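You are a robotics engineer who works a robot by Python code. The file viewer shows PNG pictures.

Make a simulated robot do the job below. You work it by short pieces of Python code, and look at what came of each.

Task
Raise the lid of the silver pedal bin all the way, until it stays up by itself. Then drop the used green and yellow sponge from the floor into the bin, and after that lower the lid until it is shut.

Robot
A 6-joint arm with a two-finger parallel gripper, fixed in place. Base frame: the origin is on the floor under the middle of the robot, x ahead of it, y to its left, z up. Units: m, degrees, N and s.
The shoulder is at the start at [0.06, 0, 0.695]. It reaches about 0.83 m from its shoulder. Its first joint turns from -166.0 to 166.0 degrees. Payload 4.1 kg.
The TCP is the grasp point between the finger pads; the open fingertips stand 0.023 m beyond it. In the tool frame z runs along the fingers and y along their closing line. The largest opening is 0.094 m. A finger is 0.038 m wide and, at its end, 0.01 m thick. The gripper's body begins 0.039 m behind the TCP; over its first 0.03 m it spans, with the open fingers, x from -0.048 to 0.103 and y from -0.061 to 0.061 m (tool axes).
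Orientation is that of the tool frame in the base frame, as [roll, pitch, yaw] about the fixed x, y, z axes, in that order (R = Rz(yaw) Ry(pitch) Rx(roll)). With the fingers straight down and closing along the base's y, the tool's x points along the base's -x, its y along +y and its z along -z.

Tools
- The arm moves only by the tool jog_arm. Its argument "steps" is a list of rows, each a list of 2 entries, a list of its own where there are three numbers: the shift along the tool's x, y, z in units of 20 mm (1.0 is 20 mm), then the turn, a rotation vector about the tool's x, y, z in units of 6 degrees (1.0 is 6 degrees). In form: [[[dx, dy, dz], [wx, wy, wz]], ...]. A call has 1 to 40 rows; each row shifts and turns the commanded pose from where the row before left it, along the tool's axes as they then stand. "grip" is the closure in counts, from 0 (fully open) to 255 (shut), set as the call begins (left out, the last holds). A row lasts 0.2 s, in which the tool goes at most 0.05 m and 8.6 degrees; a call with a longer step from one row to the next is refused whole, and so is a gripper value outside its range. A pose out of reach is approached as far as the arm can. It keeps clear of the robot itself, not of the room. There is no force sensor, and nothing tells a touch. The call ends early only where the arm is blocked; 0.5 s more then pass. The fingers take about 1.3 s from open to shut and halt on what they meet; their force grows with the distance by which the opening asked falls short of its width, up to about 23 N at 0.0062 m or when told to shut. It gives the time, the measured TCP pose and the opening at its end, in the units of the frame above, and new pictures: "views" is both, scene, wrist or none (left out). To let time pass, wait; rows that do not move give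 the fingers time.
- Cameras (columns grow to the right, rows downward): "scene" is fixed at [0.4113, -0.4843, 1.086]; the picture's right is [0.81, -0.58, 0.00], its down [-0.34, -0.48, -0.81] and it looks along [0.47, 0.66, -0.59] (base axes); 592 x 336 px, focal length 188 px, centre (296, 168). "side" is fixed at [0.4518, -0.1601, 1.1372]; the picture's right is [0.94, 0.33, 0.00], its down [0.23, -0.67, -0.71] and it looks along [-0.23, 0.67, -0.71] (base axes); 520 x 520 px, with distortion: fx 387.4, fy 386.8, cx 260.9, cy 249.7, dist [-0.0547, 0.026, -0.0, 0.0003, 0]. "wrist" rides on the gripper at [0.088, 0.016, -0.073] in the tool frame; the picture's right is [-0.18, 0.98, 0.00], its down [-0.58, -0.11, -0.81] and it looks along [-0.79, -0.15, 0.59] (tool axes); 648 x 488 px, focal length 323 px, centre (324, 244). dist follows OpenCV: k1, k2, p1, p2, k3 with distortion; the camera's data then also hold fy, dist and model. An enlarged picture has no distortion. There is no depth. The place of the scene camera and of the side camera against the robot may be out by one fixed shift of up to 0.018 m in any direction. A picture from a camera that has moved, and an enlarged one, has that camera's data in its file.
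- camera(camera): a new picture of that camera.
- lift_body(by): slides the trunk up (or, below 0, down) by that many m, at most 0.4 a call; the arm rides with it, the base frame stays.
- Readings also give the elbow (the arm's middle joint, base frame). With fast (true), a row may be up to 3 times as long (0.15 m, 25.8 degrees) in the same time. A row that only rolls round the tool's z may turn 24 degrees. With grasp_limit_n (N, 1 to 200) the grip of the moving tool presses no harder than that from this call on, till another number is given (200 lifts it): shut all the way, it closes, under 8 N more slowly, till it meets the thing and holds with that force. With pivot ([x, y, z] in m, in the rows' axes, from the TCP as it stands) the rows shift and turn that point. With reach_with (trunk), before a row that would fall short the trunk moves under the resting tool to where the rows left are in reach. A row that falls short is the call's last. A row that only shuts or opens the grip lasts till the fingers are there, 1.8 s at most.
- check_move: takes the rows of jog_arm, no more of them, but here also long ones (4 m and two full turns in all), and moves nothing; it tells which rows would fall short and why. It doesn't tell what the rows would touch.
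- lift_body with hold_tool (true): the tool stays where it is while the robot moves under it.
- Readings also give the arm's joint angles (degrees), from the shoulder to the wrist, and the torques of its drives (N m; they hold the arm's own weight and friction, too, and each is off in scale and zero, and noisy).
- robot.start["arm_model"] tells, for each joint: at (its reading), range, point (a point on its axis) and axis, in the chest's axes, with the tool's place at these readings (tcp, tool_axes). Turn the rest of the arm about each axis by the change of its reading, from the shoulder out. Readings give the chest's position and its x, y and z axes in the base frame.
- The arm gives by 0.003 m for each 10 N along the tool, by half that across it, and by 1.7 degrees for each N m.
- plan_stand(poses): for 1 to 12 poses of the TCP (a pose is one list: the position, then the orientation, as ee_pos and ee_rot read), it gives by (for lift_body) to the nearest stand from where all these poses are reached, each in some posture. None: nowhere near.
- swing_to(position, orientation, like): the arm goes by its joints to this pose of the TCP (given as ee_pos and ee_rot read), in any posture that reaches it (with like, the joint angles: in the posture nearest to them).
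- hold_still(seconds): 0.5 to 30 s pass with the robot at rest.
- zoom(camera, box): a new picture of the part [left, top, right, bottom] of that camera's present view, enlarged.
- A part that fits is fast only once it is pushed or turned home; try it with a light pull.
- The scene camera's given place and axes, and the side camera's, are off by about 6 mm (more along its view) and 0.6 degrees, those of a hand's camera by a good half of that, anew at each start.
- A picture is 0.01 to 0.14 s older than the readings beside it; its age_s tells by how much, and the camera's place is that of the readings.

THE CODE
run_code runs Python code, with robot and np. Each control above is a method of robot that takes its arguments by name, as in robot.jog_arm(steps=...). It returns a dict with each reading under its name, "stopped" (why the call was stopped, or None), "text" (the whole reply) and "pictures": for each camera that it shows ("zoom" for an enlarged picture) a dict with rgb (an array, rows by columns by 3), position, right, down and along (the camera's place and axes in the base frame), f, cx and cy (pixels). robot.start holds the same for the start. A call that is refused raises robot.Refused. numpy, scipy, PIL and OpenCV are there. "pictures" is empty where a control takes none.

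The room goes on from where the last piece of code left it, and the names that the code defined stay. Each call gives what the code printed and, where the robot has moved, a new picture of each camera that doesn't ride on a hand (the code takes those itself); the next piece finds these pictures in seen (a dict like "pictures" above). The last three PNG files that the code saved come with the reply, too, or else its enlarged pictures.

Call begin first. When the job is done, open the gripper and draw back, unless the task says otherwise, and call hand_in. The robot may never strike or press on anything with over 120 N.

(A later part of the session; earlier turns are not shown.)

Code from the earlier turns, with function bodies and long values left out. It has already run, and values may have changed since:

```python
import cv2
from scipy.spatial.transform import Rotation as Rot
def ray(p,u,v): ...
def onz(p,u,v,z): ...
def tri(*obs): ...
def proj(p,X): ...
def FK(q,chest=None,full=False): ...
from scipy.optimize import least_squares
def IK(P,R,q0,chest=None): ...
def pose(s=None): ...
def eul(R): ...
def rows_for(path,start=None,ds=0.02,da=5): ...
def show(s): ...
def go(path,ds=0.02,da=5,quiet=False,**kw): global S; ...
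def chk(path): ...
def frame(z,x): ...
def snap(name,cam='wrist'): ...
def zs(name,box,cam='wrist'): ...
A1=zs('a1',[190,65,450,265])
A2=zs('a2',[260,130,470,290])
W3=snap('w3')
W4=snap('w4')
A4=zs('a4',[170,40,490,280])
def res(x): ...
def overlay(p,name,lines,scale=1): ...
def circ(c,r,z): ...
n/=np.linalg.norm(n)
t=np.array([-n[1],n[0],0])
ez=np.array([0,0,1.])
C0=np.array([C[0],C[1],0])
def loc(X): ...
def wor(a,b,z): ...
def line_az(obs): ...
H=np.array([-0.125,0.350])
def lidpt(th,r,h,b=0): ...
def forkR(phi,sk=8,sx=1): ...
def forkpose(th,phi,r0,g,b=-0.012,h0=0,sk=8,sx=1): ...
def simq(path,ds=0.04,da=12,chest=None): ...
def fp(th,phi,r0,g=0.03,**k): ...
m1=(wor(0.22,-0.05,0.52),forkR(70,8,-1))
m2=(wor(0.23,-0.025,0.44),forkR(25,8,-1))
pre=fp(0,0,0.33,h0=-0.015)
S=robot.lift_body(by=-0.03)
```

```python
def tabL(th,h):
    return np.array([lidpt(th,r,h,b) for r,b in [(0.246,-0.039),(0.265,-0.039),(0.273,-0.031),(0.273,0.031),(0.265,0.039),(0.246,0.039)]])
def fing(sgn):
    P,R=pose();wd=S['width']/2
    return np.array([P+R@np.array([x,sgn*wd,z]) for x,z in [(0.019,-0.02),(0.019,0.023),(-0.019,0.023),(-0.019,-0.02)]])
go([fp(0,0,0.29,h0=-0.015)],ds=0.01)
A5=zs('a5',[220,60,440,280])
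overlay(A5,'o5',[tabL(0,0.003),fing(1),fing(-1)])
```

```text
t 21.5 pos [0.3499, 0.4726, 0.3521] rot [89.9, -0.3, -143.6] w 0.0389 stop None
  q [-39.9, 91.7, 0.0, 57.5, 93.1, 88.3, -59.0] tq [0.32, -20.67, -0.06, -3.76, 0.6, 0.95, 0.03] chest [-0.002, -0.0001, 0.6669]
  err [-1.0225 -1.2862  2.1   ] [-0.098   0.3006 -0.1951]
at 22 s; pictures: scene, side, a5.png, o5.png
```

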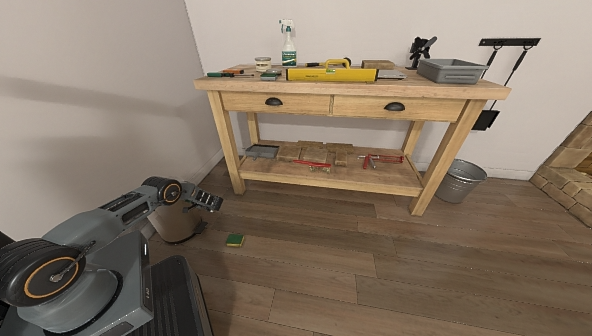

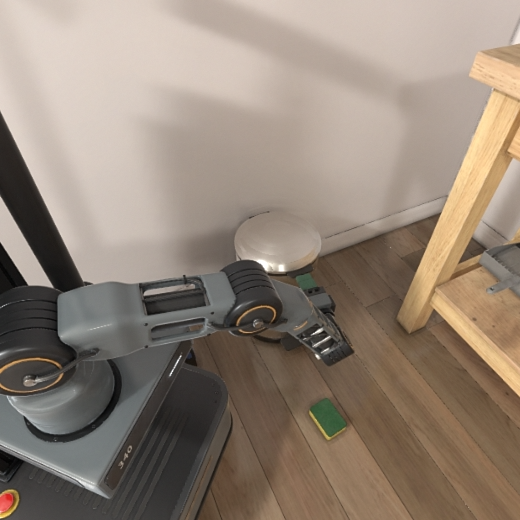

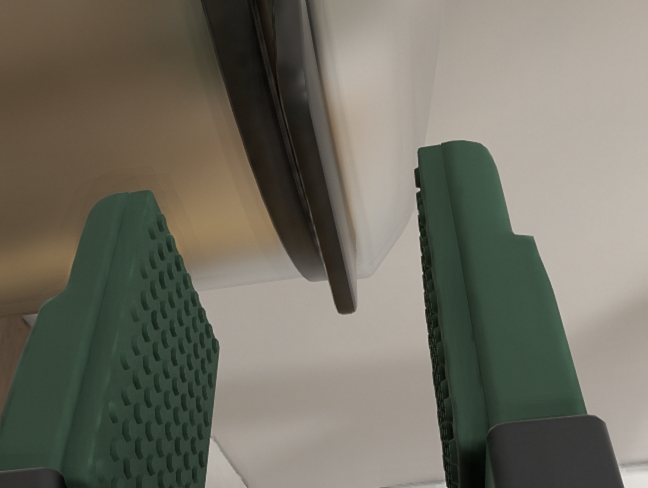

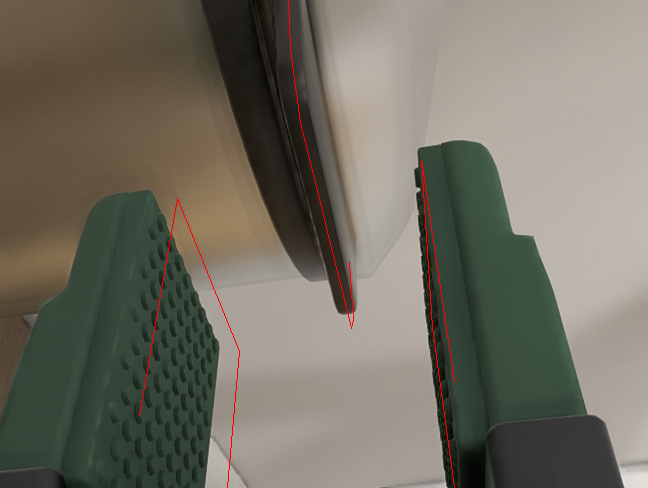

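```python
CMD=pose()
def go(path,ds=0.02,da=5,quiet=False,**kw):
    global S,CMD
    rows=rows_for(path,start=CMD,ds=ds,da=da)
    ok=True
    for i in range(0,len(rows),40):
        S=robot.jog_arm(steps=rows[i:i+40],**kw)
        if S['stopped']: print(S['text']);ok=False;break
    CMD=(np.array(path[-1][0]),path[-1][1]) if ok else pose()
    P,R=pose()
    if not quiet: show(S);print('  err',(P-path[-1][0])*1000,np.degrees(Rot.from_matrix(R@path[-1][1].T).as_rotvec()),'loc',loc(P))
    return ok
go([fp(0,0,0.258,h0=-0.012)],ds=0.006,grip=174)
A6=zs('a6',[220,60,440,280])
go([fp(0,0,0.258,h0=0)]+[fp(th,th*0.6,0.257) for th in (3,6,9,12)],ds=0.006)
A7=zs('a7',[220,60,440,280])
overlay(A7,'o7',[tabL(12,0.003)])
```

```text
t 23.2 pos [0.3286, 0.4971, 0.3515] rot [89.8, 0.2, -143.6] w 0.03 stop None
  q [-43.6, 91.8, 0.0, 57.4, 96.3, 86.6, -59.6] tq [0.28, -20.04, -0.19, -4.48, 0.58, 0.98, 0.14] chest [-0.002, -0.0001, 0.6669]
  err [ 0.1444  0.4269 -1.5   ] [ 0.2797 -0.0418 -0.1945] loc [ 0.1556 -0.0148  0.3515]
t 26.6 pos [0.3221, 0.5019, 0.4199] rot [96.9, 1.2, -143.4] w 0.0298 stop None
  q [-44.6, 75.3, 0.0, 73.9, 93.5, 79.9, -60.4] tq [0.05, -21.17, -0.1, -4.32, 0.76, 1.17, 0.1] chest [-0.002, -0.0, 0.6669]
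  err [-0.2645 -0.951  -1.2696] [ 0.3047 -0.0233 -0.0527] loc [ 0.1476 -0.0161  0.4199]
at 27 s; pictures: scene, side, a6.png, a7.png, o7.png
```

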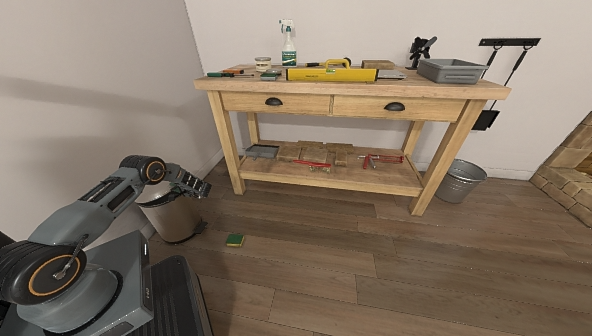

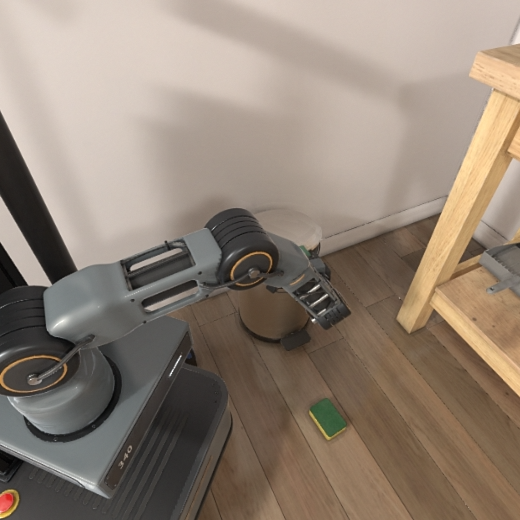

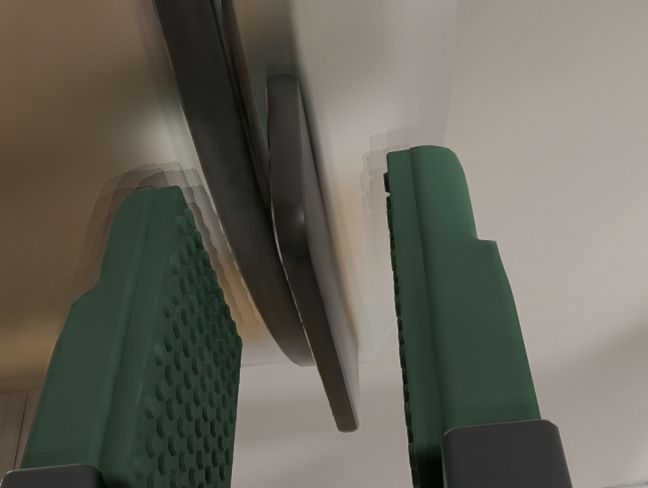

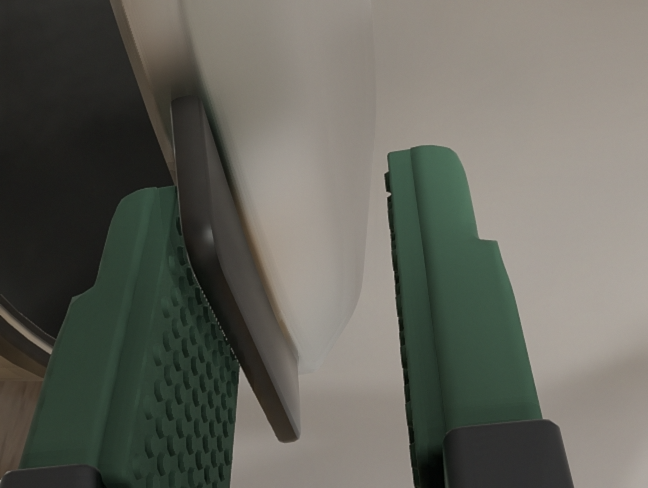

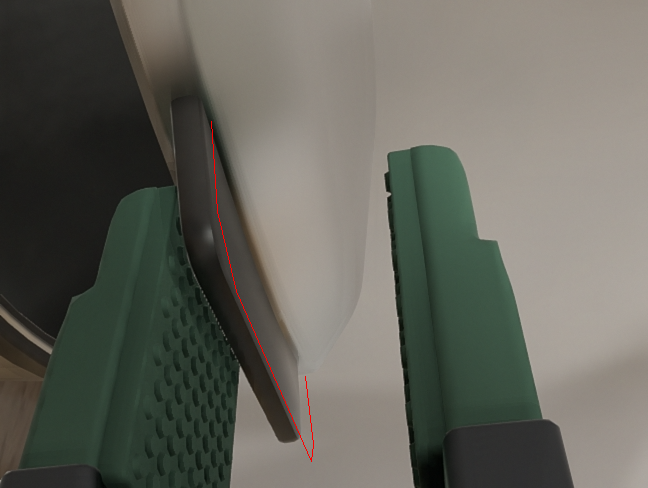

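```python
def phi_of(th): return float(np.interp(th,[0,12,45,70,90,100],[0,7.2,32,46,48,44]))
def r_of(th): return float(np.interp(th,[0,12,45,70,90,100],[0.258,0.257,0.254,0.252,0.25,0.25]))
def arc(ths,**k): return [fp(th,phi_of(th),r_of(th),**k) for th in ths]
go(arc(np.arange(14,29,2)),ds=0.012)
A8=zs('a8',[220,60,440,280])
go(arc(np.arange(29,46,2)),ds=0.012)
A9=zs('a9',[220,60,440,280])
W9=snap('w9')
```

```text
t 28.6 pos [0.3004, 0.523, 0.4907] rot [109.0, 2.8, -143.1] w 0.0298 stop None
  q [-48.9, 59.0, 0.0, 84.6, 88.6, 67.3, -54.2] tq [-0.18, -19.81, 0.07, -5.25, 0.79, 1.04, 0.12] chest [-0.002, -0.0001, 0.6669]
  err [-0.972  -1.1426 -0.9343] [ 0.1448 -0.1082 -0.1332] loc [ 0.1173 -0.0167  0.4907]
t 30.8 pos [0.2652, 0.5598, 0.5541] rot [121.8, 4.7, -142.2] w 0.03 stop None
  q [-56.3, 47.6, 0.0, 85.8, 78.0, 54.1, -38.8] tq [-0.23, -19.91, -0.05, -6.21, 0.82, 0.55, 0.11] chest [-0.002, -0.0001, 0.6669]
  err [-0.2049 -0.822  -0.2954] [ 0.248  -0.4032 -0.002 ] loc [ 0.0664 -0.0159  0.5541]
at 31 s; pictures: scene, side, a8.png, a9.png, w9.png
```

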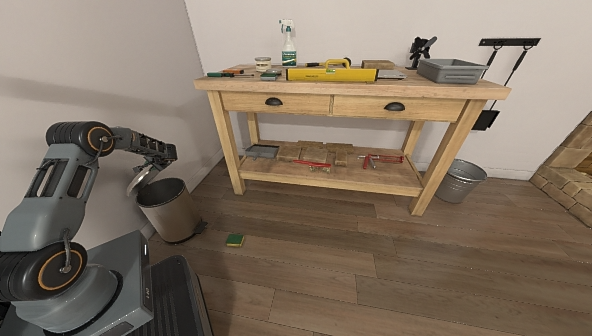

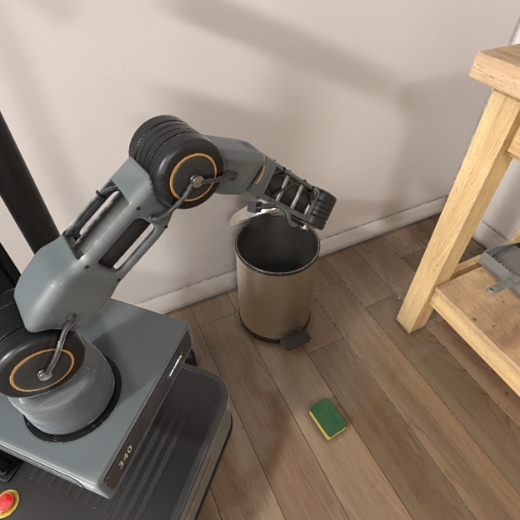

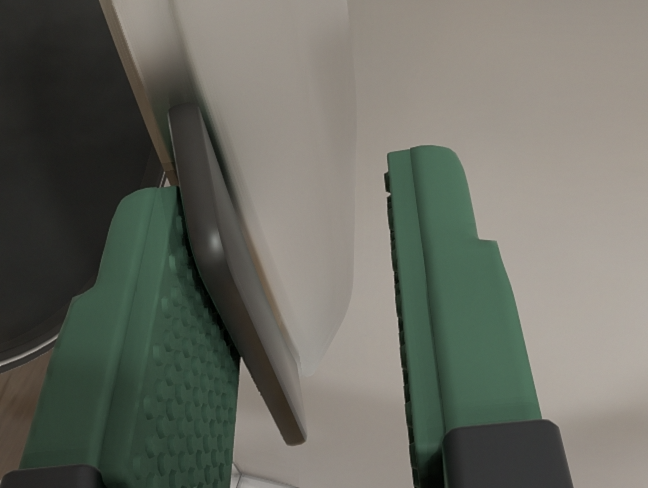

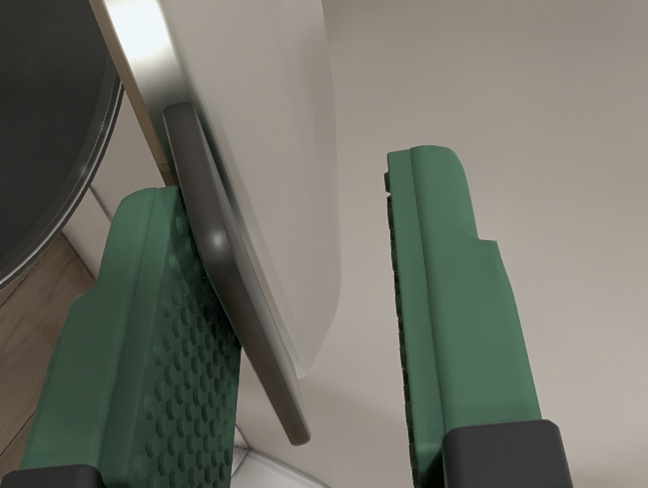

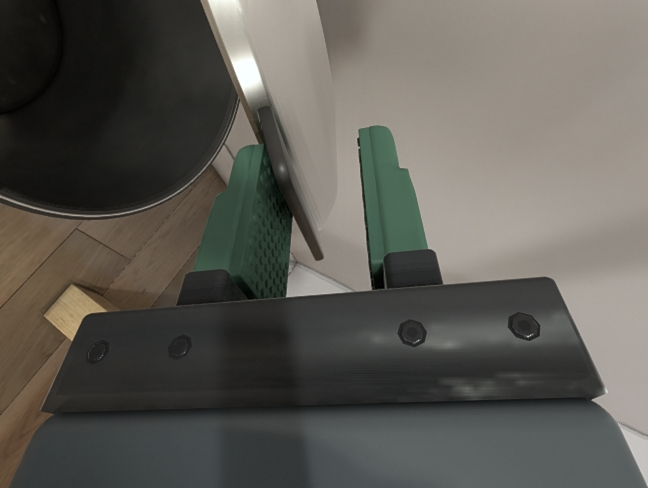

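```python
go(arc(np.arange(47,62,2)),ds=0.012)
A10=zs('a10',[220,60,440,280])
go(arc(np.arange(63,76,2)),ds=0.012)
A11=zs('a11',[220,60,440,280])
W11=snap('w11')
```

```text
t 32.8 pos [0.2212, 0.6046, 0.5946] rot [130.7, 5.7, -141.3] w 0.03 stop None
  q [-64.3, 44.5, 0.0, 79.0, 63.6, 47.2, -19.0] tq [0.5, -19.24, -0.13, -7.13, 0.76, 0.21, 0.08] chest [-0.002, -0.0001, 0.6669]
  err [-1.3187  0.4809 -2.6919] [ 0.2772 -0.3744  0.1618] loc [ 0.0036 -0.0158  0.5946]
t 34.5 pos [0.1799, 0.6459, 0.617] rot [136.4, 6.2, -140.7] w 0.0298 stop None
  q [-71.1, 47.0, 0.0, 67.9, 49.1, 46.1, 0.0] tq [-0.07, -20.12, -0.12, -7.18, 0.66, -0.15, 0.06] chest [-0.002, -0.0, 0.6669]
  err [-0.4952 -0.9427 -2.7769] [ 0.1179 -0.4277  0.2121] loc [-0.0548 -0.0162  0.617 ]
at 34 s; pictures: scene, side, a10.png, a11.png, w11.png
```

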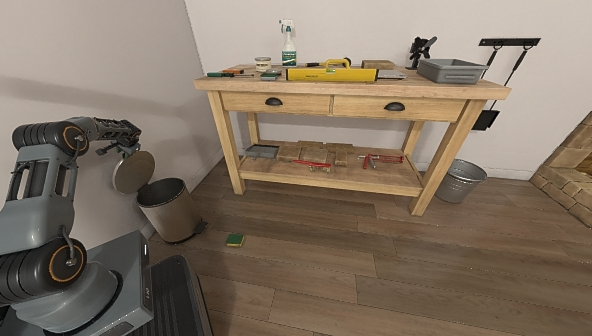

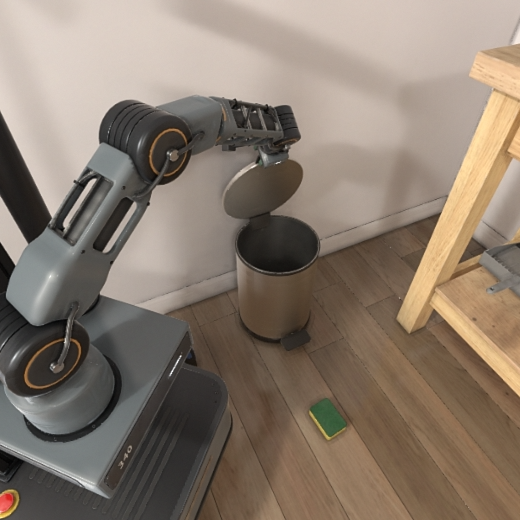

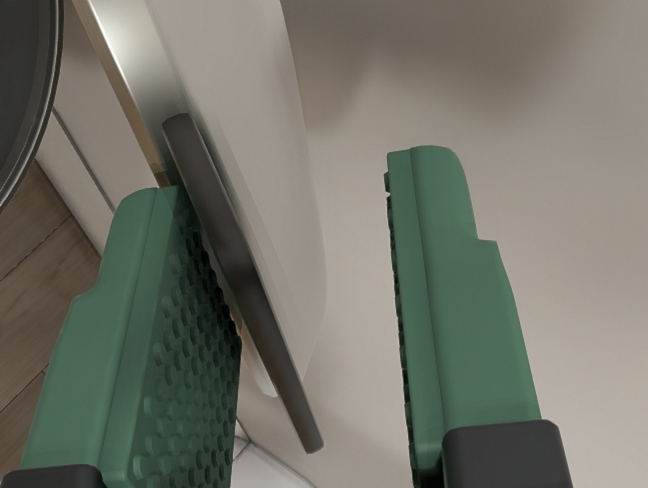

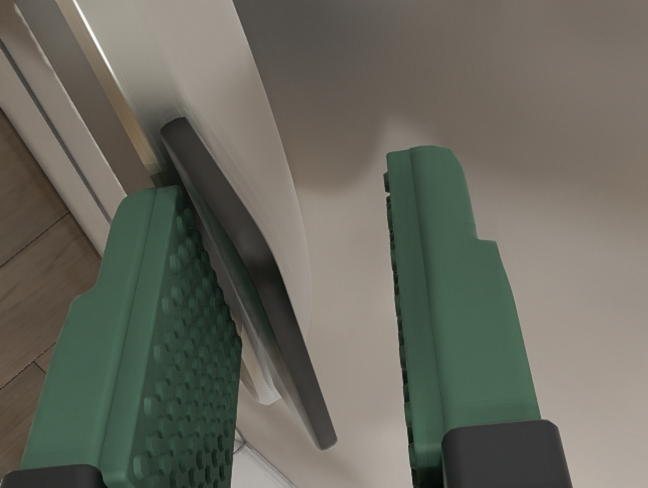

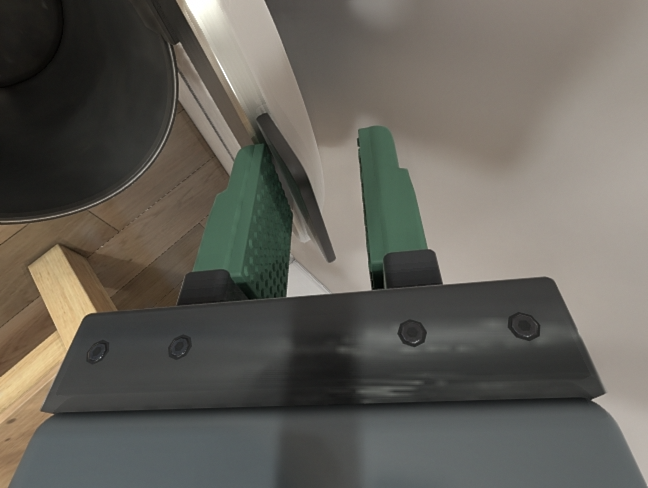

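```python
go(arc([75],g=0.022)*1,ds=0.002,grip=195)
go(arc([77,79,81],g=0.022),ds=0.006)
robot.hold_still(seconds=0.5)
A12=zs('a12',[220,60,440,280])
go(arc([83,85],g=0.022),ds=0.005)
robot.hold_still(seconds=0.5)
A13=zs('a13',[220,60,440,280])
W13=snap('w13')
```

```text
t 35.4 pos [0.1806, 0.646, 0.6149] rot [136.4, 6.2, -140.7] w 0.0217 stop None
  q [-70.8, 47.0, 0.0, 68.3, 49.4, 46.1, -0.6] tq [0.32, -20.39, -0.1, -6.93, 0.63, -0.13, 0.07] chest [-0.002, -0.0, 0.6669]
  err [-1.8323  1.2235 -2.1235] [ 0.1179 -0.4277  0.2121] loc [-0.0544 -0.0156  0.6149]
t 37.1 pos [0.1639, 0.6645, 0.6213] rot [137.0, 6.3, -140.6] w 0.0217 stop None
  q [-73.3, 49.5, 0.0, 62.7, 46.0, 46.5, 5.0] tq [0.14, -20.2, -0.1, -7.28, 0.53, -0.14, 0.09] chest [-0.002, -0.0001, 0.6669]
  err [-0.2104  1.1406 -0.6835] [ 0.1457 -0.4602  0.251 ] loc [-0.0793 -0.0146  0.6213]
t 38.7 pos [0.1499, 0.6744, 0.6218] rot [137.0, 6.3, -140.6] w 0.0217 stop None
  q [-74.7, 51.2, 0.0, 59.4, 44.6, 46.6, 7.9] tq [-0.39, -21.75, -0.02, -7.36, 0.52, -0.28, 0.08] chest [-0.002, -0.0001, 0.6669]
  err [-1.8636 -1.4821 -1.9706] [ 0.4299 -0.1788  0.2525] loc [-0.0961 -0.0176  0.6218]
at 39 s; pictures: scene, side, a12.png, a13.png, w13.png
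```

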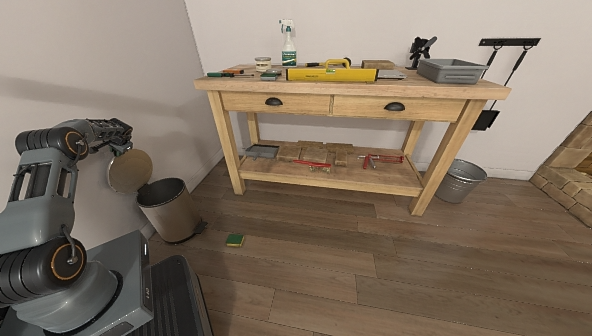

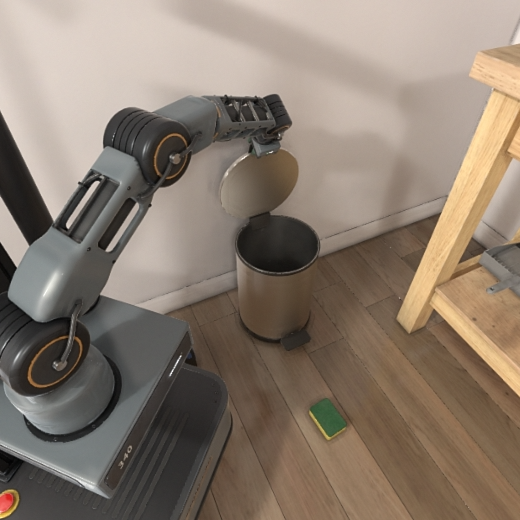

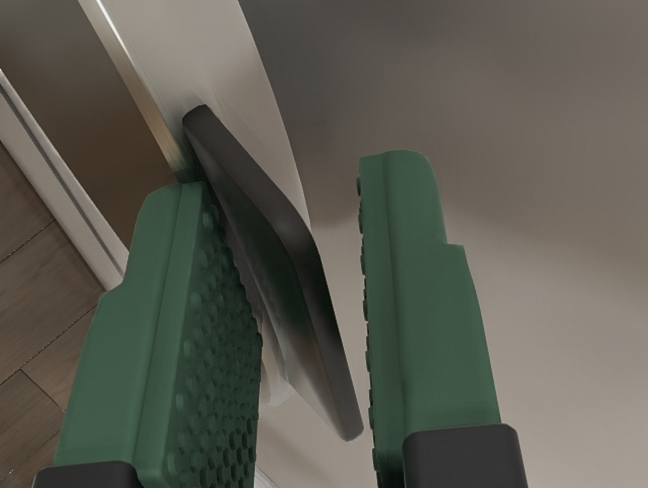

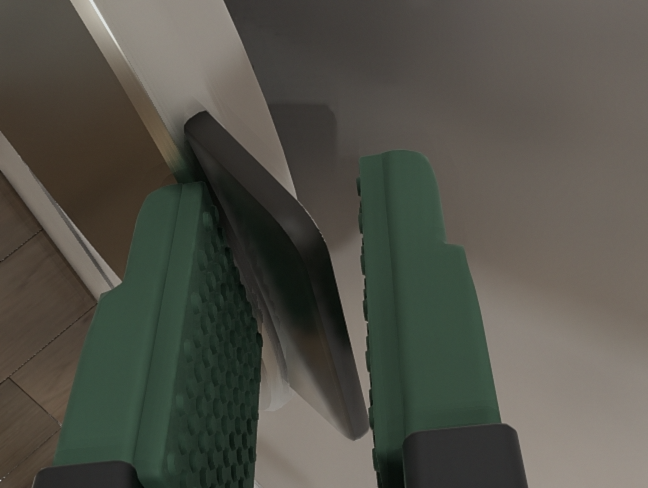

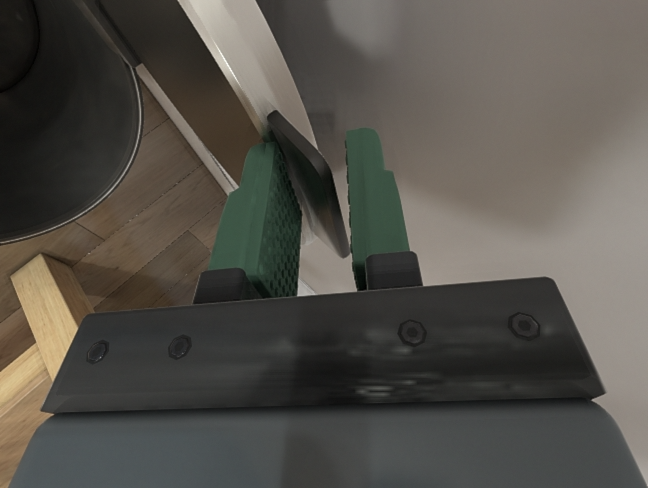

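```python
def phi_of(th): return float(np.interp(th,[0,12,45,70,85,90,100],[0,7.2,32,46,47.5,49,48]))
def r_of(th): return float(np.interp(th,[0,12,45,70,85,90,100],[0.258,0.257,0.254,0.252,0.2505,0.2505,0.25]))
B0=robot.zoom(camera='side',box=[190,130,370,360])['pictures']['zoom']
go(arc([85],g=0.026),ds=0.002,grip=184)
go(arc([87],g=0.026),ds=0.004)
robot.hold_still(seconds=0.7)
A14=zs('a14',[220,60,440,280])
go(arc([89],g=0.026),ds=0.004)
robot.hold_still(seconds=0.7)
A15=zs('a15',[220,60,440,280])
B1=zs('b1',[190,130,370,360],'side')
```

```text
t 40.0 pos [0.15, 0.6768, 0.622] rot [137.0, 6.3, -140.6] w 0.0259 stop None
  q [-74.9, 51.3, 0.0, 59.0, 44.3, 46.8, 8.3] tq [0.14, -21.12, -0.03, -7.16, 0.6, -0.27, 0.03] chest [-0.002, -0.0, 0.6669]
  err [-0.7283 -0.1322 -3.1218] [ 0.4299 -0.1788  0.2525] loc [-0.0978 -0.0158  0.622 ]
t 40.9 pos [0.1434, 0.6824, 0.6253] rot [137.6, 6.0, -140.5] w 0.0259 stop None
  q [-75.7, 52.7, 0.0, 56.0, 42.3, 47.9, 11.3] tq [0.01, -21.74, -0.02, -7.0, 0.63, -0.32, 0.04] chest [-0.002, -0.0001, 0.6669]
  err [-1.0162 -0.9342 -0.4911] [0.2045 0.0977 0.2902] loc [-0.1064 -0.0166  0.6253]
t 42.5 pos [0.1358, 0.6893, 0.6237] rot [138.7, 6.1, -140.4] w 0.0259 stop None
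  q [-76.7, 53.8, 0.0, 53.7, 39.9, 48.3, 14.0] tq [0.33, -21.84, -0.13, -7.13, 0.56, -0.32, 0.09] chest [-0.0021, -0.0, 0.6669]
  err [-2.2924 -0.448  -2.4528] [-0.1509 -0.2517  0.2753] loc [-0.1167 -0.0171  0.6237]
at 43 s; pictures: scene, side, a14.png, a15.png, b1.png
```

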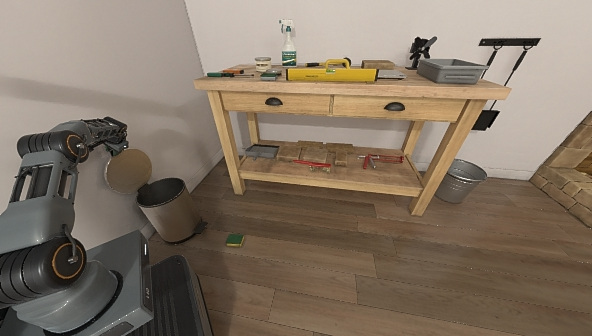

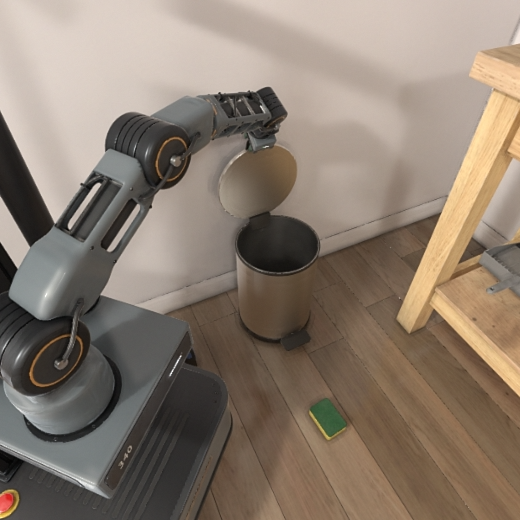

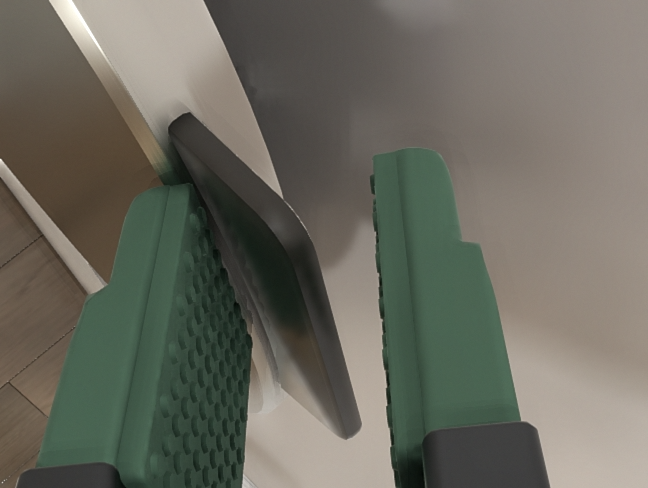

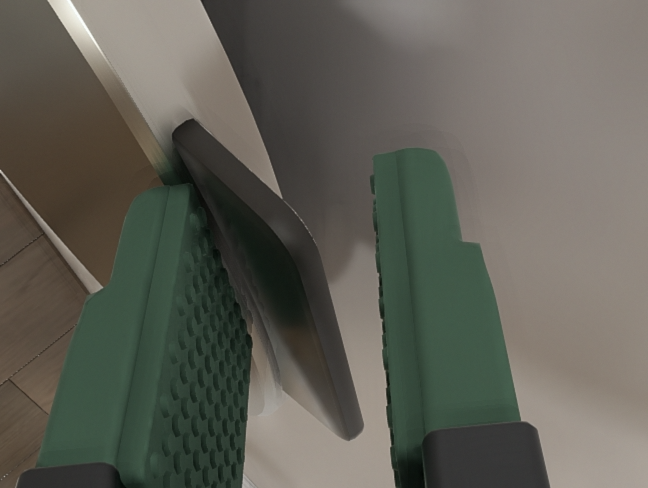

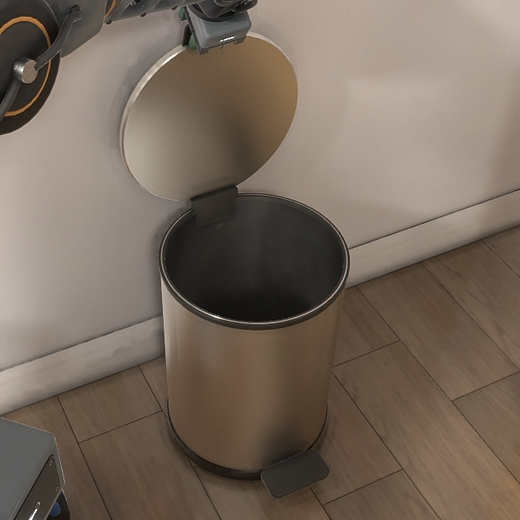

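```python
def shift(p,q,box):
    a=cv2.cvtColor(p['rgb'],cv2.COLOR_RGB2GRAY)[box[1]:box[3],box[0]:box[2]].astype(np.float32);b=cv2.cvtColor(q['rgb'],cv2.COLOR_RGB2GRAY)[box[1]:box[3],box[0]:box[2]].astype(np.float32)
    M=np.eye(2,3,dtype=np.float32);cc,M=cv2.findTransformECC(a,b,M,cv2.MOTION_TRANSLATION);return M[:,2],cc
print('rim',shift(B0,B1,(165,270,350,335)),'pedal',shift(B0,B1,(250,440,340,505)))
B2=zs('b2',[205,135,335,285],'side')
W15=snap('w15')
```

```text
rim (array([-0.0073,  0.0078], dtype=float32), 0.9998358953073843) pedal (array([ 0.023 , -0.0002], dtype=float32), 0.9996596146796736)
at 43 s; pictures: b2.png, w15.png
```

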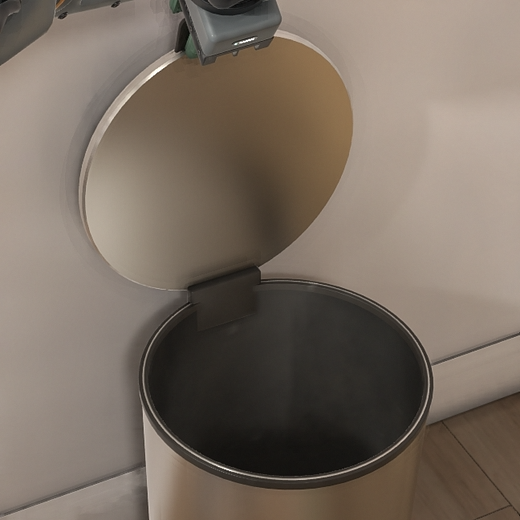

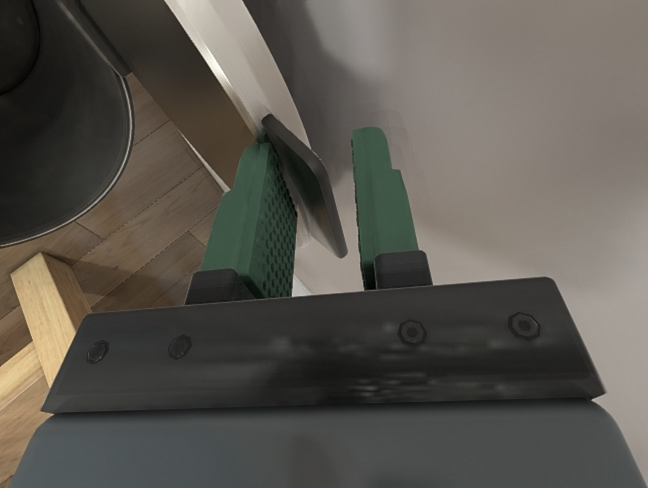

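```python
def on_plane(p,u,v,X0,N,off=np.zeros(3)):
    o,d=ray(p,u,v);o=o+off;return o+d*((X0-o)@N)/(d@N)
rim=[(140,375),(150,338),(175,308),(290,280),(340,287),(390,311),(420,343),(433,382),(425,418),(395,453),(345,474),(290,481),(235,475),(185,452),(150,415)]
lidB=[(86,195),(92,160),(112,118),(140,85),(172,62),(300,42),(330,62),(349,95),(353,130),(343,172),(320,212),(290,244),(265,263),(170,290),(135,282),(105,258),(90,228)]
lidW=[(165,0),(190,40),(220,88),(250,133),(160,105),(200,155),(228,186)]
def f(x):
    off=x[:3];th=np.radians(x[3]);ca,cz=x[4:6]
    r=[np.linalg.norm((on_plane(B2,u,v,ez*0.345,ez,off)-C0)[:2])-0.126 for u,v in rim]
    N=-n*np.sin(th)+ez*np.cos(th);X0=wor(ca,0,cz)
    r+=[np.linalg.norm(on_plane(B2,u,v,X0,N,off)-X0)-0.127 for u,v in lidB]
    tt=np.linspace(0,2*np.pi,2000);e1=n*np.cos(th)+ez*np.sin(th)
    cir=X0+0.127*(np.outer(np.cos(tt),e1)+np.outer(np.sin(tt),t))
    uv=proj(W15,cir)
    r+=[np.min(np.linalg.norm(uv-np.array(q),axis=1))*0.0004 for q in lidW]
    return np.r_[r,off*0.02]*1000
s=least_squares(f,[0,0,0,89,-0.12,0.475],x_scale=[.01,.01,.01,2,.01,.01],diff_step=None);print(s.x,f(s.x).round(1))
th=np.radians(s.x[3])
# hinge = fixed point of rotation taking closed centre (0,0.347) to the fitted centre
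Rm=np.array([[np.cos(th),-np.sin(th)],[np.sin(th),np.cos(th)]])
print('hinge',np.linalg.solve(np.eye(2)-Rm,s.x[4:6]-Rm@np.array([0,0.347])))
```

```text
[ 0.0049 -0.0217  0.0039 87.5831 -0.1218  0.4769] [-1.5 -0.3  2.2 -2.1 -0.1  0.3  0.2  1.2  1.8  2.5 -0.2 -1.   0.2 -0.4
 -1.  -1.8 -0.7  1.   1.8  0.8 -0.2 -1.  -1.7 -1.8 -1.8 -1.4 -0.5  0.8
  1.5  0.9 -1.2 -2.2  0.2  0.7  1.3  0.7  0.7  0.6  0.1  0.1 -0.4  0.1]
hinge [-0.1286  0.3484]
at 43 s; pictures: none, as the robot has not moved
```

```python
def binmove():
    B=robot.zoom(camera='side',box=[190,130,370,360])['pictures']['zoom']
    a=shift(B0,B,(165,270,350,335))[0];b=shift(B0,B,(250,440,340,505))[0];print('rim',a,'pedal',b);return np.linalg.norm(a)
ims=[]
for th in (90.5,92):
    go(arc([th],g=0.026),ds=0.003)
    robot.hold_still(seconds=0.8)
    m=binmove()
    ims.append(zs('a16_%d'%th,[220,60,440,280]))
    if m>0.4: break
```

```text
t 44.1 pos [0.1306, 0.6937, 0.6236] rot [138.7, 6.1, -140.3] w 0.0259 stop None
  q [-77.2, 54.8, 0.0, 51.7, 39.2, 48.7, 15.3] tq [0.08, -21.6, -0.08, -7.55, 0.54, -0.31, 0.1] chest [-0.002, -0.0, 0.6669]
  err [-2.8097 -0.7975 -2.5791] [ 0.0267 -0.0757  0.3755] loc [-0.1234 -0.0178  0.6236]
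rim [-0.0151  0.0025] pedal [-0.0026 -0.0176]
t 45.9 pos [0.1274, 0.6995, 0.6248] rot [138.7, 6.1, -140.3] w 0.0259 stop None
  q [-77.7, 56.2, 0.0, 49.3, 38.5, 49.2, 16.6] tq [-0.11, -21.98, -0.23, -7.24, 0.53, -0.32, 0.08] chest [-0.002, -0.0, 0.6669]
  err [-1.4561  0.3841 -1.1476] [-0.0797 -0.1813  0.3754] loc [-0.1298 -0.016   0.6248]
rim [-0.0184  0.0132] pedal [0.0018 0.0069]
at 47 s; pictures: scene, side, a16_90.png, a16_92.png
```

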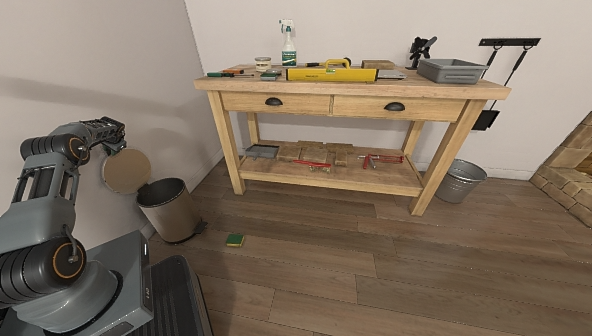

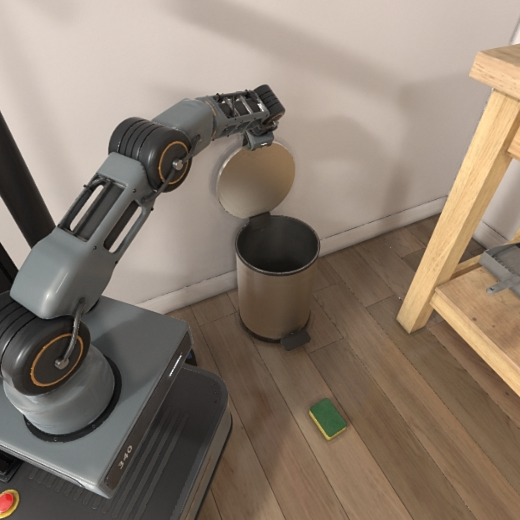

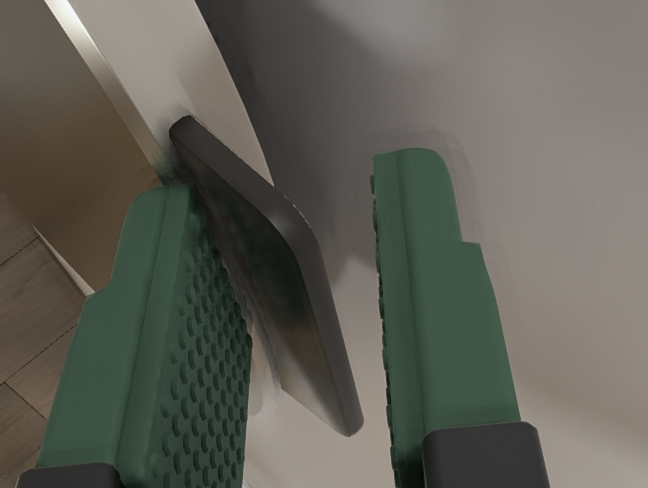

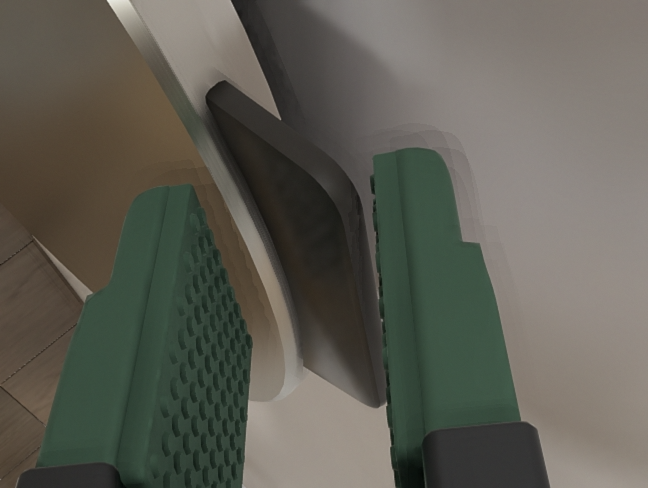

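```python
ENG=CMD
L0=robot.zoom(camera='side',box=[205,135,335,285])['pictures']['zoom']
def lidmove(L0):
    L=robot.zoom(camera='side',box=[205,135,335,285])['pictures']['zoom'];print('lid',shift(L0,L,(65,80,150,230))[0]);return L
for i,dz in enumerate((0.004,0.009,0.016)):
    go([(ENG[0]+ez*dz,ENG[1])],ds=0.002)
    robot.hold_still(seconds=0.8)
    lidmove(L0)
    ims.append(zs('a17_%d'%i,[220,60,440,280]))
```

```text
t 47.4 pos [0.1279, 0.6994, 0.6279] rot [138.6, 6.1, -140.4] w 0.0259 stop None
  q [-77.7, 56.1, 0.0, 48.9, 38.1, 49.6, 17.1] tq [0.26, -22.21, -0.19, -7.44, 0.57, -0.3, 0.11] chest [-0.002, -0.0, 0.6669]
  err [-0.9561  0.2841 -2.0476] [-0.0031 -0.1181  0.2859] loc [-0.1294 -0.0157  0.6279]
lid [-0.0099  0.016 ]
t 49.1 pos [0.1275, 0.6993, 0.6334] rot [138.7, 6.1, -140.4] w 0.0259 stop None
  q [-77.7, 55.7, 0.0, 48.7, 37.8, 50.1, 17.6] tq [0.38, -22.29, -0.06, -7.32, 0.58, -0.3, 0.08] chest [-0.002, -0.0001, 0.6669]
  err [-1.3561  0.1841 -1.5476] [-0.0799 -0.1813  0.2754] loc [-0.1296 -0.016   0.6334]
lid [0.003  0.0064]
t 51.1 pos [0.1261, 0.6984, 0.6403] rot [138.7, 6.1, -140.4] w 0.0259 stop None
  q [-77.7, 55.5, 0.0, 47.9, 37.3, 50.9, 18.4] tq [0.09, -22.29, -0.19, -7.49, 0.55, -0.35, 0.07] chest [-0.002, -0.0, 0.6669]
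  err [-2.7561 -0.7159 -1.6476] [-0.0799 -0.1813  0.2754] loc [-0.1299 -0.0177  0.6403]
lid [-0.013   0.0076]
at 52 s; pictures: scene, side, a17_0.png, a17_1.png, a17_2.png
```

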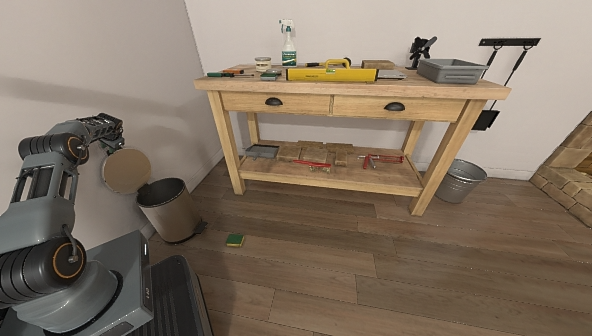

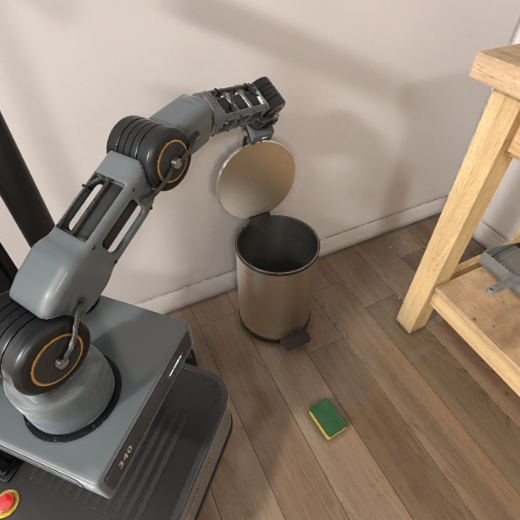

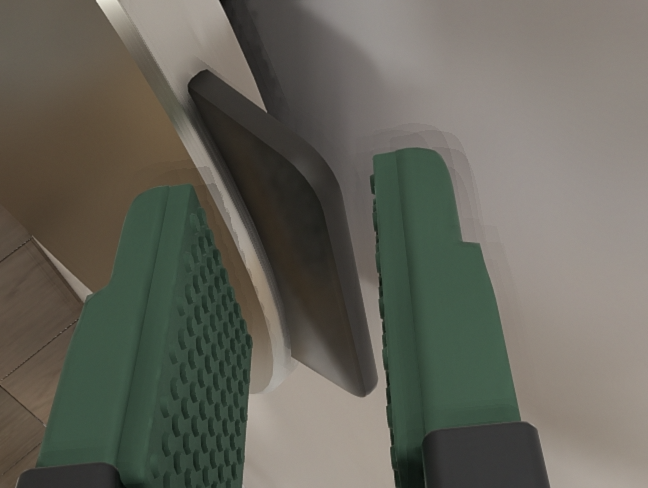

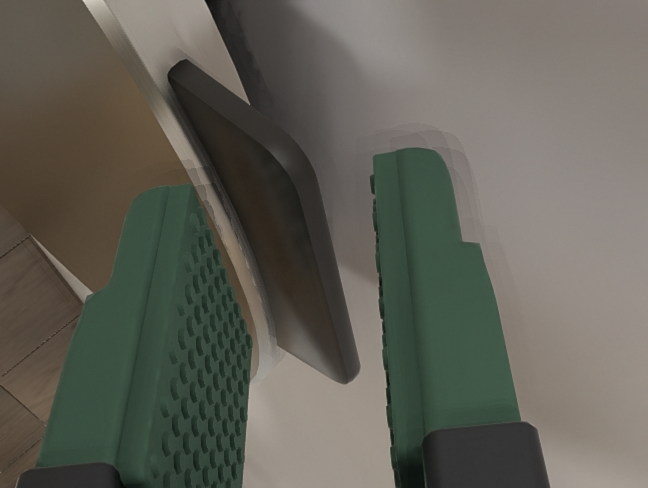

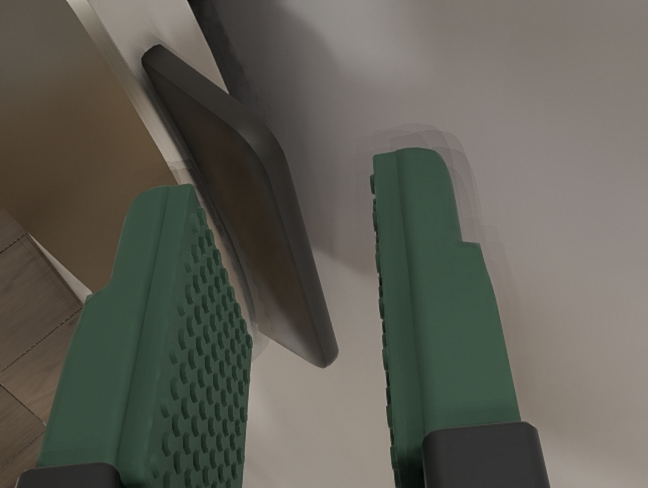

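```python
P,R=CMD
OUT1=(P-R[:,2]*0.05,R)
OUT2=(P-R[:,2]*0.05+n*0.15,R)
go([OUT1],ds=0.008)
go([OUT2],ds=0.02)
lidmove(L0);binmove()
sp=np.array([0.494,0.297,0.0]);ul=np.array([np.cos(np.radians(-40.3)),np.sin(np.radians(-40.3)),0]);us=np.array([-ul[1],ul[0],0])
for sx in (1,-1):
    Rg=frame([0,0,-1],sx*ul)
    print(sx,IK(sp+ez*0.028,Rg,[-35,110,0,25,0,45,0],[-0.002,0,0.57]))
    print(robot.plan_stand(poses=[list(sp+ez*0.028)+list(eul(Rg))])['text'])
```

```text
t 53.6 pos [0.1444, 0.6716, 0.6769] rot [138.5, 6.2, -140.5] w 0.0259 stop None
  q [-75.4, 47.3, 0.0, 56.2, 38.3, 52.0, 16.0] tq [0.19, -20.02, -0.13, -7.32, 0.52, -0.24, 0.09] chest [-0.002, -0.0001, 0.6669]
  err [-2.3988  0.5937 -2.3022] [ 0.1371 -0.1322  0.1965] loc [-0.098  -0.0235  0.6769]
t 55.6 pos [0.2495, 0.5644, 0.6768] rot [138.5, 6.3, -140.5] w 0.0259 stop None
  q [-61.4, 34.0, 0.0, 78.8, 46.2, 54.2, -4.2] tq [-0.02, -17.94, -0.1, -7.12, 0.61, 0.01, 0.14] chest [-0.002, -0.0001, 0.6669]
  err [-2.6121  0.2072 -2.4022] [ 0.2006 -0.2095  0.1965] loc [ 0.0521 -0.0239  0.6768]
lid [-0.0342  0.084 ]
rim [-0.0241 -0.0019] pedal [ 0.0053 -0.0059]
1 (array([ -34.267 ,  106.9179,    0.    ,   34.2244,   -0.0165,   38.8597,
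       -105.4244]), np.float64(1.843455726490167e-13))
by: None
-1 (array([-34.2699, 106.9232,   0.    ,  34.2128,  -0.0165,  38.866 ,
        74.5785]), np.float64(3.8840716337648307e-13))
by: None
at 56 s; pictures: scene, side, 098_zoom.png, 099_zoom.png
```

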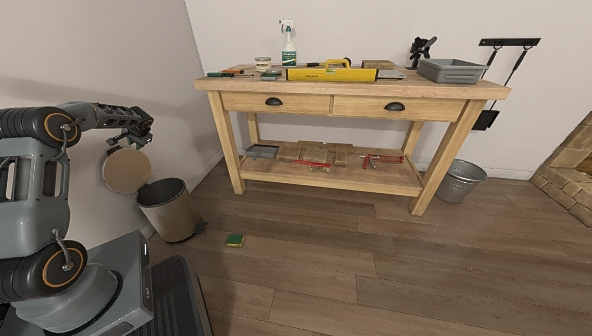

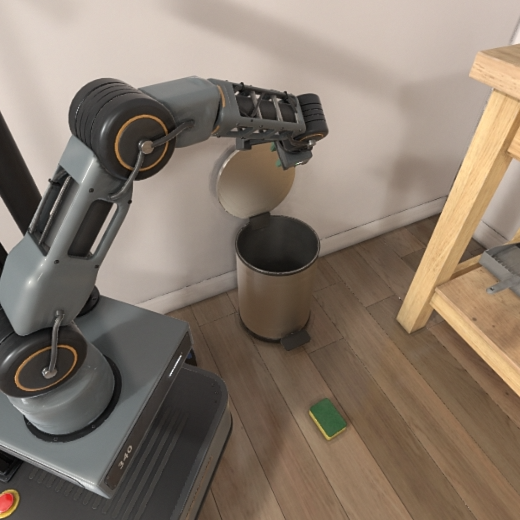

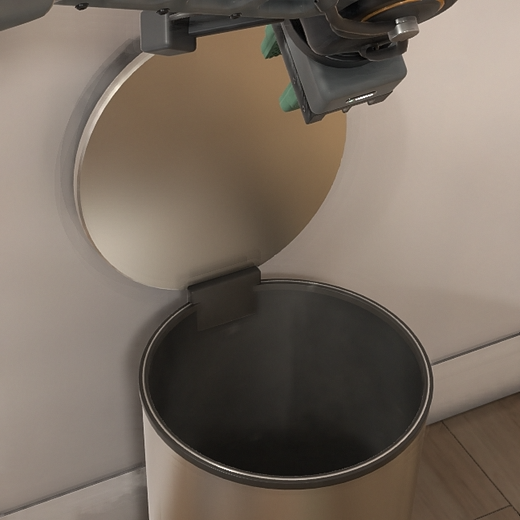

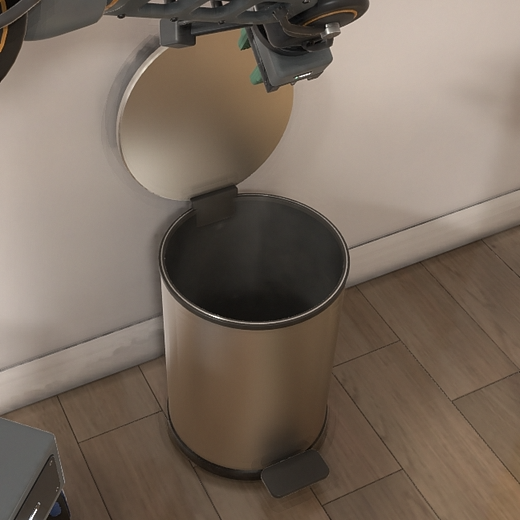

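```python
rad=np.array([0.434,0.297,0]);rad/=np.linalg.norm(rad)
def gR(tu,tl,sx):
    z=-ez+np.tan(np.radians(tu))*us+np.tan(np.radians(tl))*ul
    return frame(z,sx*ul)
for z in (0.028,0.05,0.08):
  for tu,tl in [(0,0),(10,0),(20,0),(30,0),(10,15),(0,20),(-10,0)]:
    Rg=gR(tu,tl,-1)
    q,e=IK(sp+ez*z,Rg,[-35,110,0,25,0,45,70],[-0.002,0,0.57])
    print(z,tu,tl,q.round(0),round(e,1),robot.plan_stand(poses=[list(map(float,sp+ez*z))+list(map(float,eul(Rg)))])['text'])
print(S['trunk travel left (down, up)'])
```

```text
0.028 0 0 [-34. 107.   0.  34.  -0.  39.  75.] 0.0 by: None
0.028 10 0 [-33. 101.   0.  50.   8.  20.  66.] 0.0 by: None
0.028 20 0 [-32.  98.   0.  59.  56.   7.  18.] 0.0 by: None
0.028 30 0 [-31.  98.   0.  64. 139.  14. -66.] 0.0 by: None
0.028 10 15 [-38. 100.   0.  52. -41.  19. 118.] 0.0 by: None
0.028 0 20 [-41. 106.   0.  38. -34.  37. 109.] 0.0 by: None
0.028 -10 0 [-35. 117.   0.  13.  -3.  59.  77.] 13.0 by: None
0.05 0 0 [-34. 100.   0.  44.  -0.  36.  75.] 0.0 by: None
0.05 10 0 [-33.  95.   0.  56.   9.  19.  66.] 0.0 by: None
0.05 20 0 [-32.  94.   0.  64.  63.   7.  10.] 0.0 by: None
0.05 30 0 [-31.  94.   0.  69. 141.  15. -69.] 0.0 by: None
0.05 10 15 [-38.  95.   0.  59. -44.  18. 121.] 0.0 by: None
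0.05 0 20 [-41. 100.   0.  47. -36.  35. 111.] 0.0 by: None
0.05 -10 0 [-35. 115.   0.  13.  -3.  62.  77.] 2.5 by: None
0.08 0 0 [-34.  93.   0.  53.  -0.  34.  75.] 0.0 by: None
0.08 10 0 [-33.  89.   0.  64.   9.  18.  65.] 0.0 by: None
0.08 20 0 [-32.  88.   0.  71.  70.   6.   4.] 0.0 by: None
0.08 30 0 [-31.  88.   0.  76. 143.  15. -70.] 0.0 by: 0.0
0.08 10 15 [-38.  89.   0.  66. -46.  18. 123.] 0.0 by: None
0.08 0 20 [-41.  93.   0.  56. -37.  34. 113.] 0.0 by: None
0.08 -10 0 [-35. 101.   0.  35.  -3.  53.  78.] 0.0 by: None
[-0.095, 0.495]
at 56 s; pictures: scene, side
```

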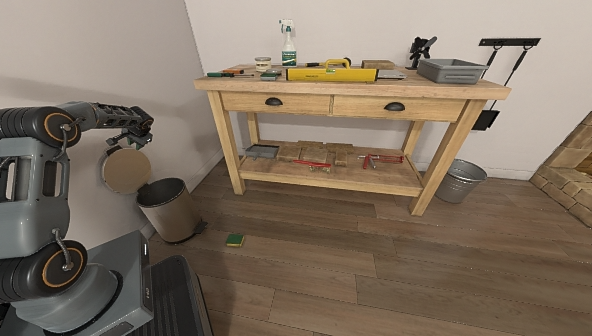

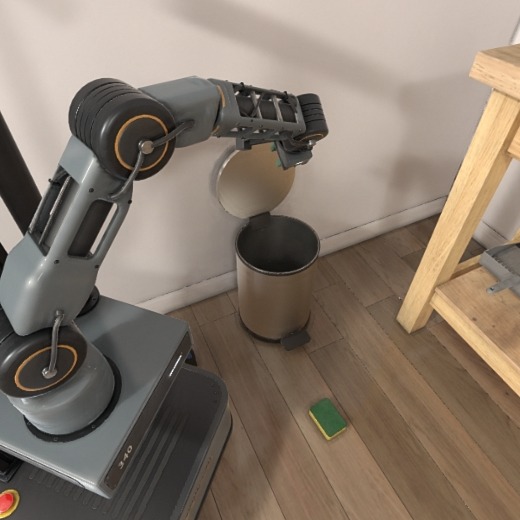

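```python
Rg=gR(0,0,-1)
v1=(wor(0.22,-0.06,0.60),forkR(75,8,-1))
v2=(sp+ez*0.45-ul*0.05,gR(5,0,-1))
def simq(path,ds=0.04,da=12,chest=None):
    P,R=CMD;q=np.array(S['joint angles'])
    for r in rows_for(path,start=CMD,ds=ds,da=da):
        P=P+R@np.array(r[0])*0.02;R=R@Rot.from_rotvec(np.radians(np.array(r[1])*6)).as_matrix()
        q,e=IK(P,R,q,chest);print(P.round(3),q.round(0),round(e,1))
def chk(path): print(robot.check_move(steps=rows_for(path,start=CMD,ds=0.05,da=12))['text'])
simq([v1,v2],ds=0.08,da=25);chk([v1,v2])
go([v1,v2],ds=0.025,da=6,grip=0)
S=robot.lift_body(by=-0.094);show(S);CMD=pose();print(S['trunk travel left (down, up)'])
for tu in (0,10): chk([(sp+ez*0.15,gR(tu,0,-1)),(sp+ez*0.028,gR(tu,0,-1))])
W20=snap('w20')
```

```text
[0.282 0.516 0.653] [-58.  31.   0.  85.  37.  53.  -4.] 0.0
[0.312 0.468 0.626] [-54.  29.   0.  91.  28.  51.  -5.] 0.0
[0.342 0.419 0.6  ] [-51.  27.   0.  97.  19.  48.  -4.] 0.0
[0.37  0.397 0.562] [-48.  30.   0.  99.  16.  42.  15.] 0.0
[0.399 0.374 0.525] [-45.  35.   0.  99.  11.  38.  35.] 0.0
[0.427 0.352 0.487] [-42.  40.   0.  96.   6.  36.  57.] 0.0
[0.456 0.329 0.45 ] [-39.  47.   0.  92.   1.  36.  78.] 0.0
every row is in reach
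t 60.6 pos [0.4564, 0.3297, 0.4475] rot [174.7, 0.0, 139.9] w 0.0938 stop None
  q [-39.5, 46.6, 0.0, 92.7, 1.6, 35.5, 78.2] tq [-0.29, -18.44, 0.1, -4.81, -0.03, -0.19, 0.0] chest [-0.002, -0.0001, 0.6669]
  err [ 0.5334  0.3605 -2.5   ] [ 0.2291 -0.1936  0.2   ] loc [ 0.3645 -0.0413  0.4475]
t 62.3 pos [0.4549, 0.3312, 0.3537] rot [174.7, 0.0, 139.9] w 0.0938 stop None
  q [-39.5, 46.3, 0.0, 92.9, 1.6, 35.6, 78.3] tq [0.18, -18.18, -0.02, -5.21, 0.04, -0.22, 0.05] chest [0.0008, 0.0004, 0.5721]
[-0.001, 0.589]
every row is in reach
every row is in reach
at 62 s; pictures: scene, side, w20.png
```

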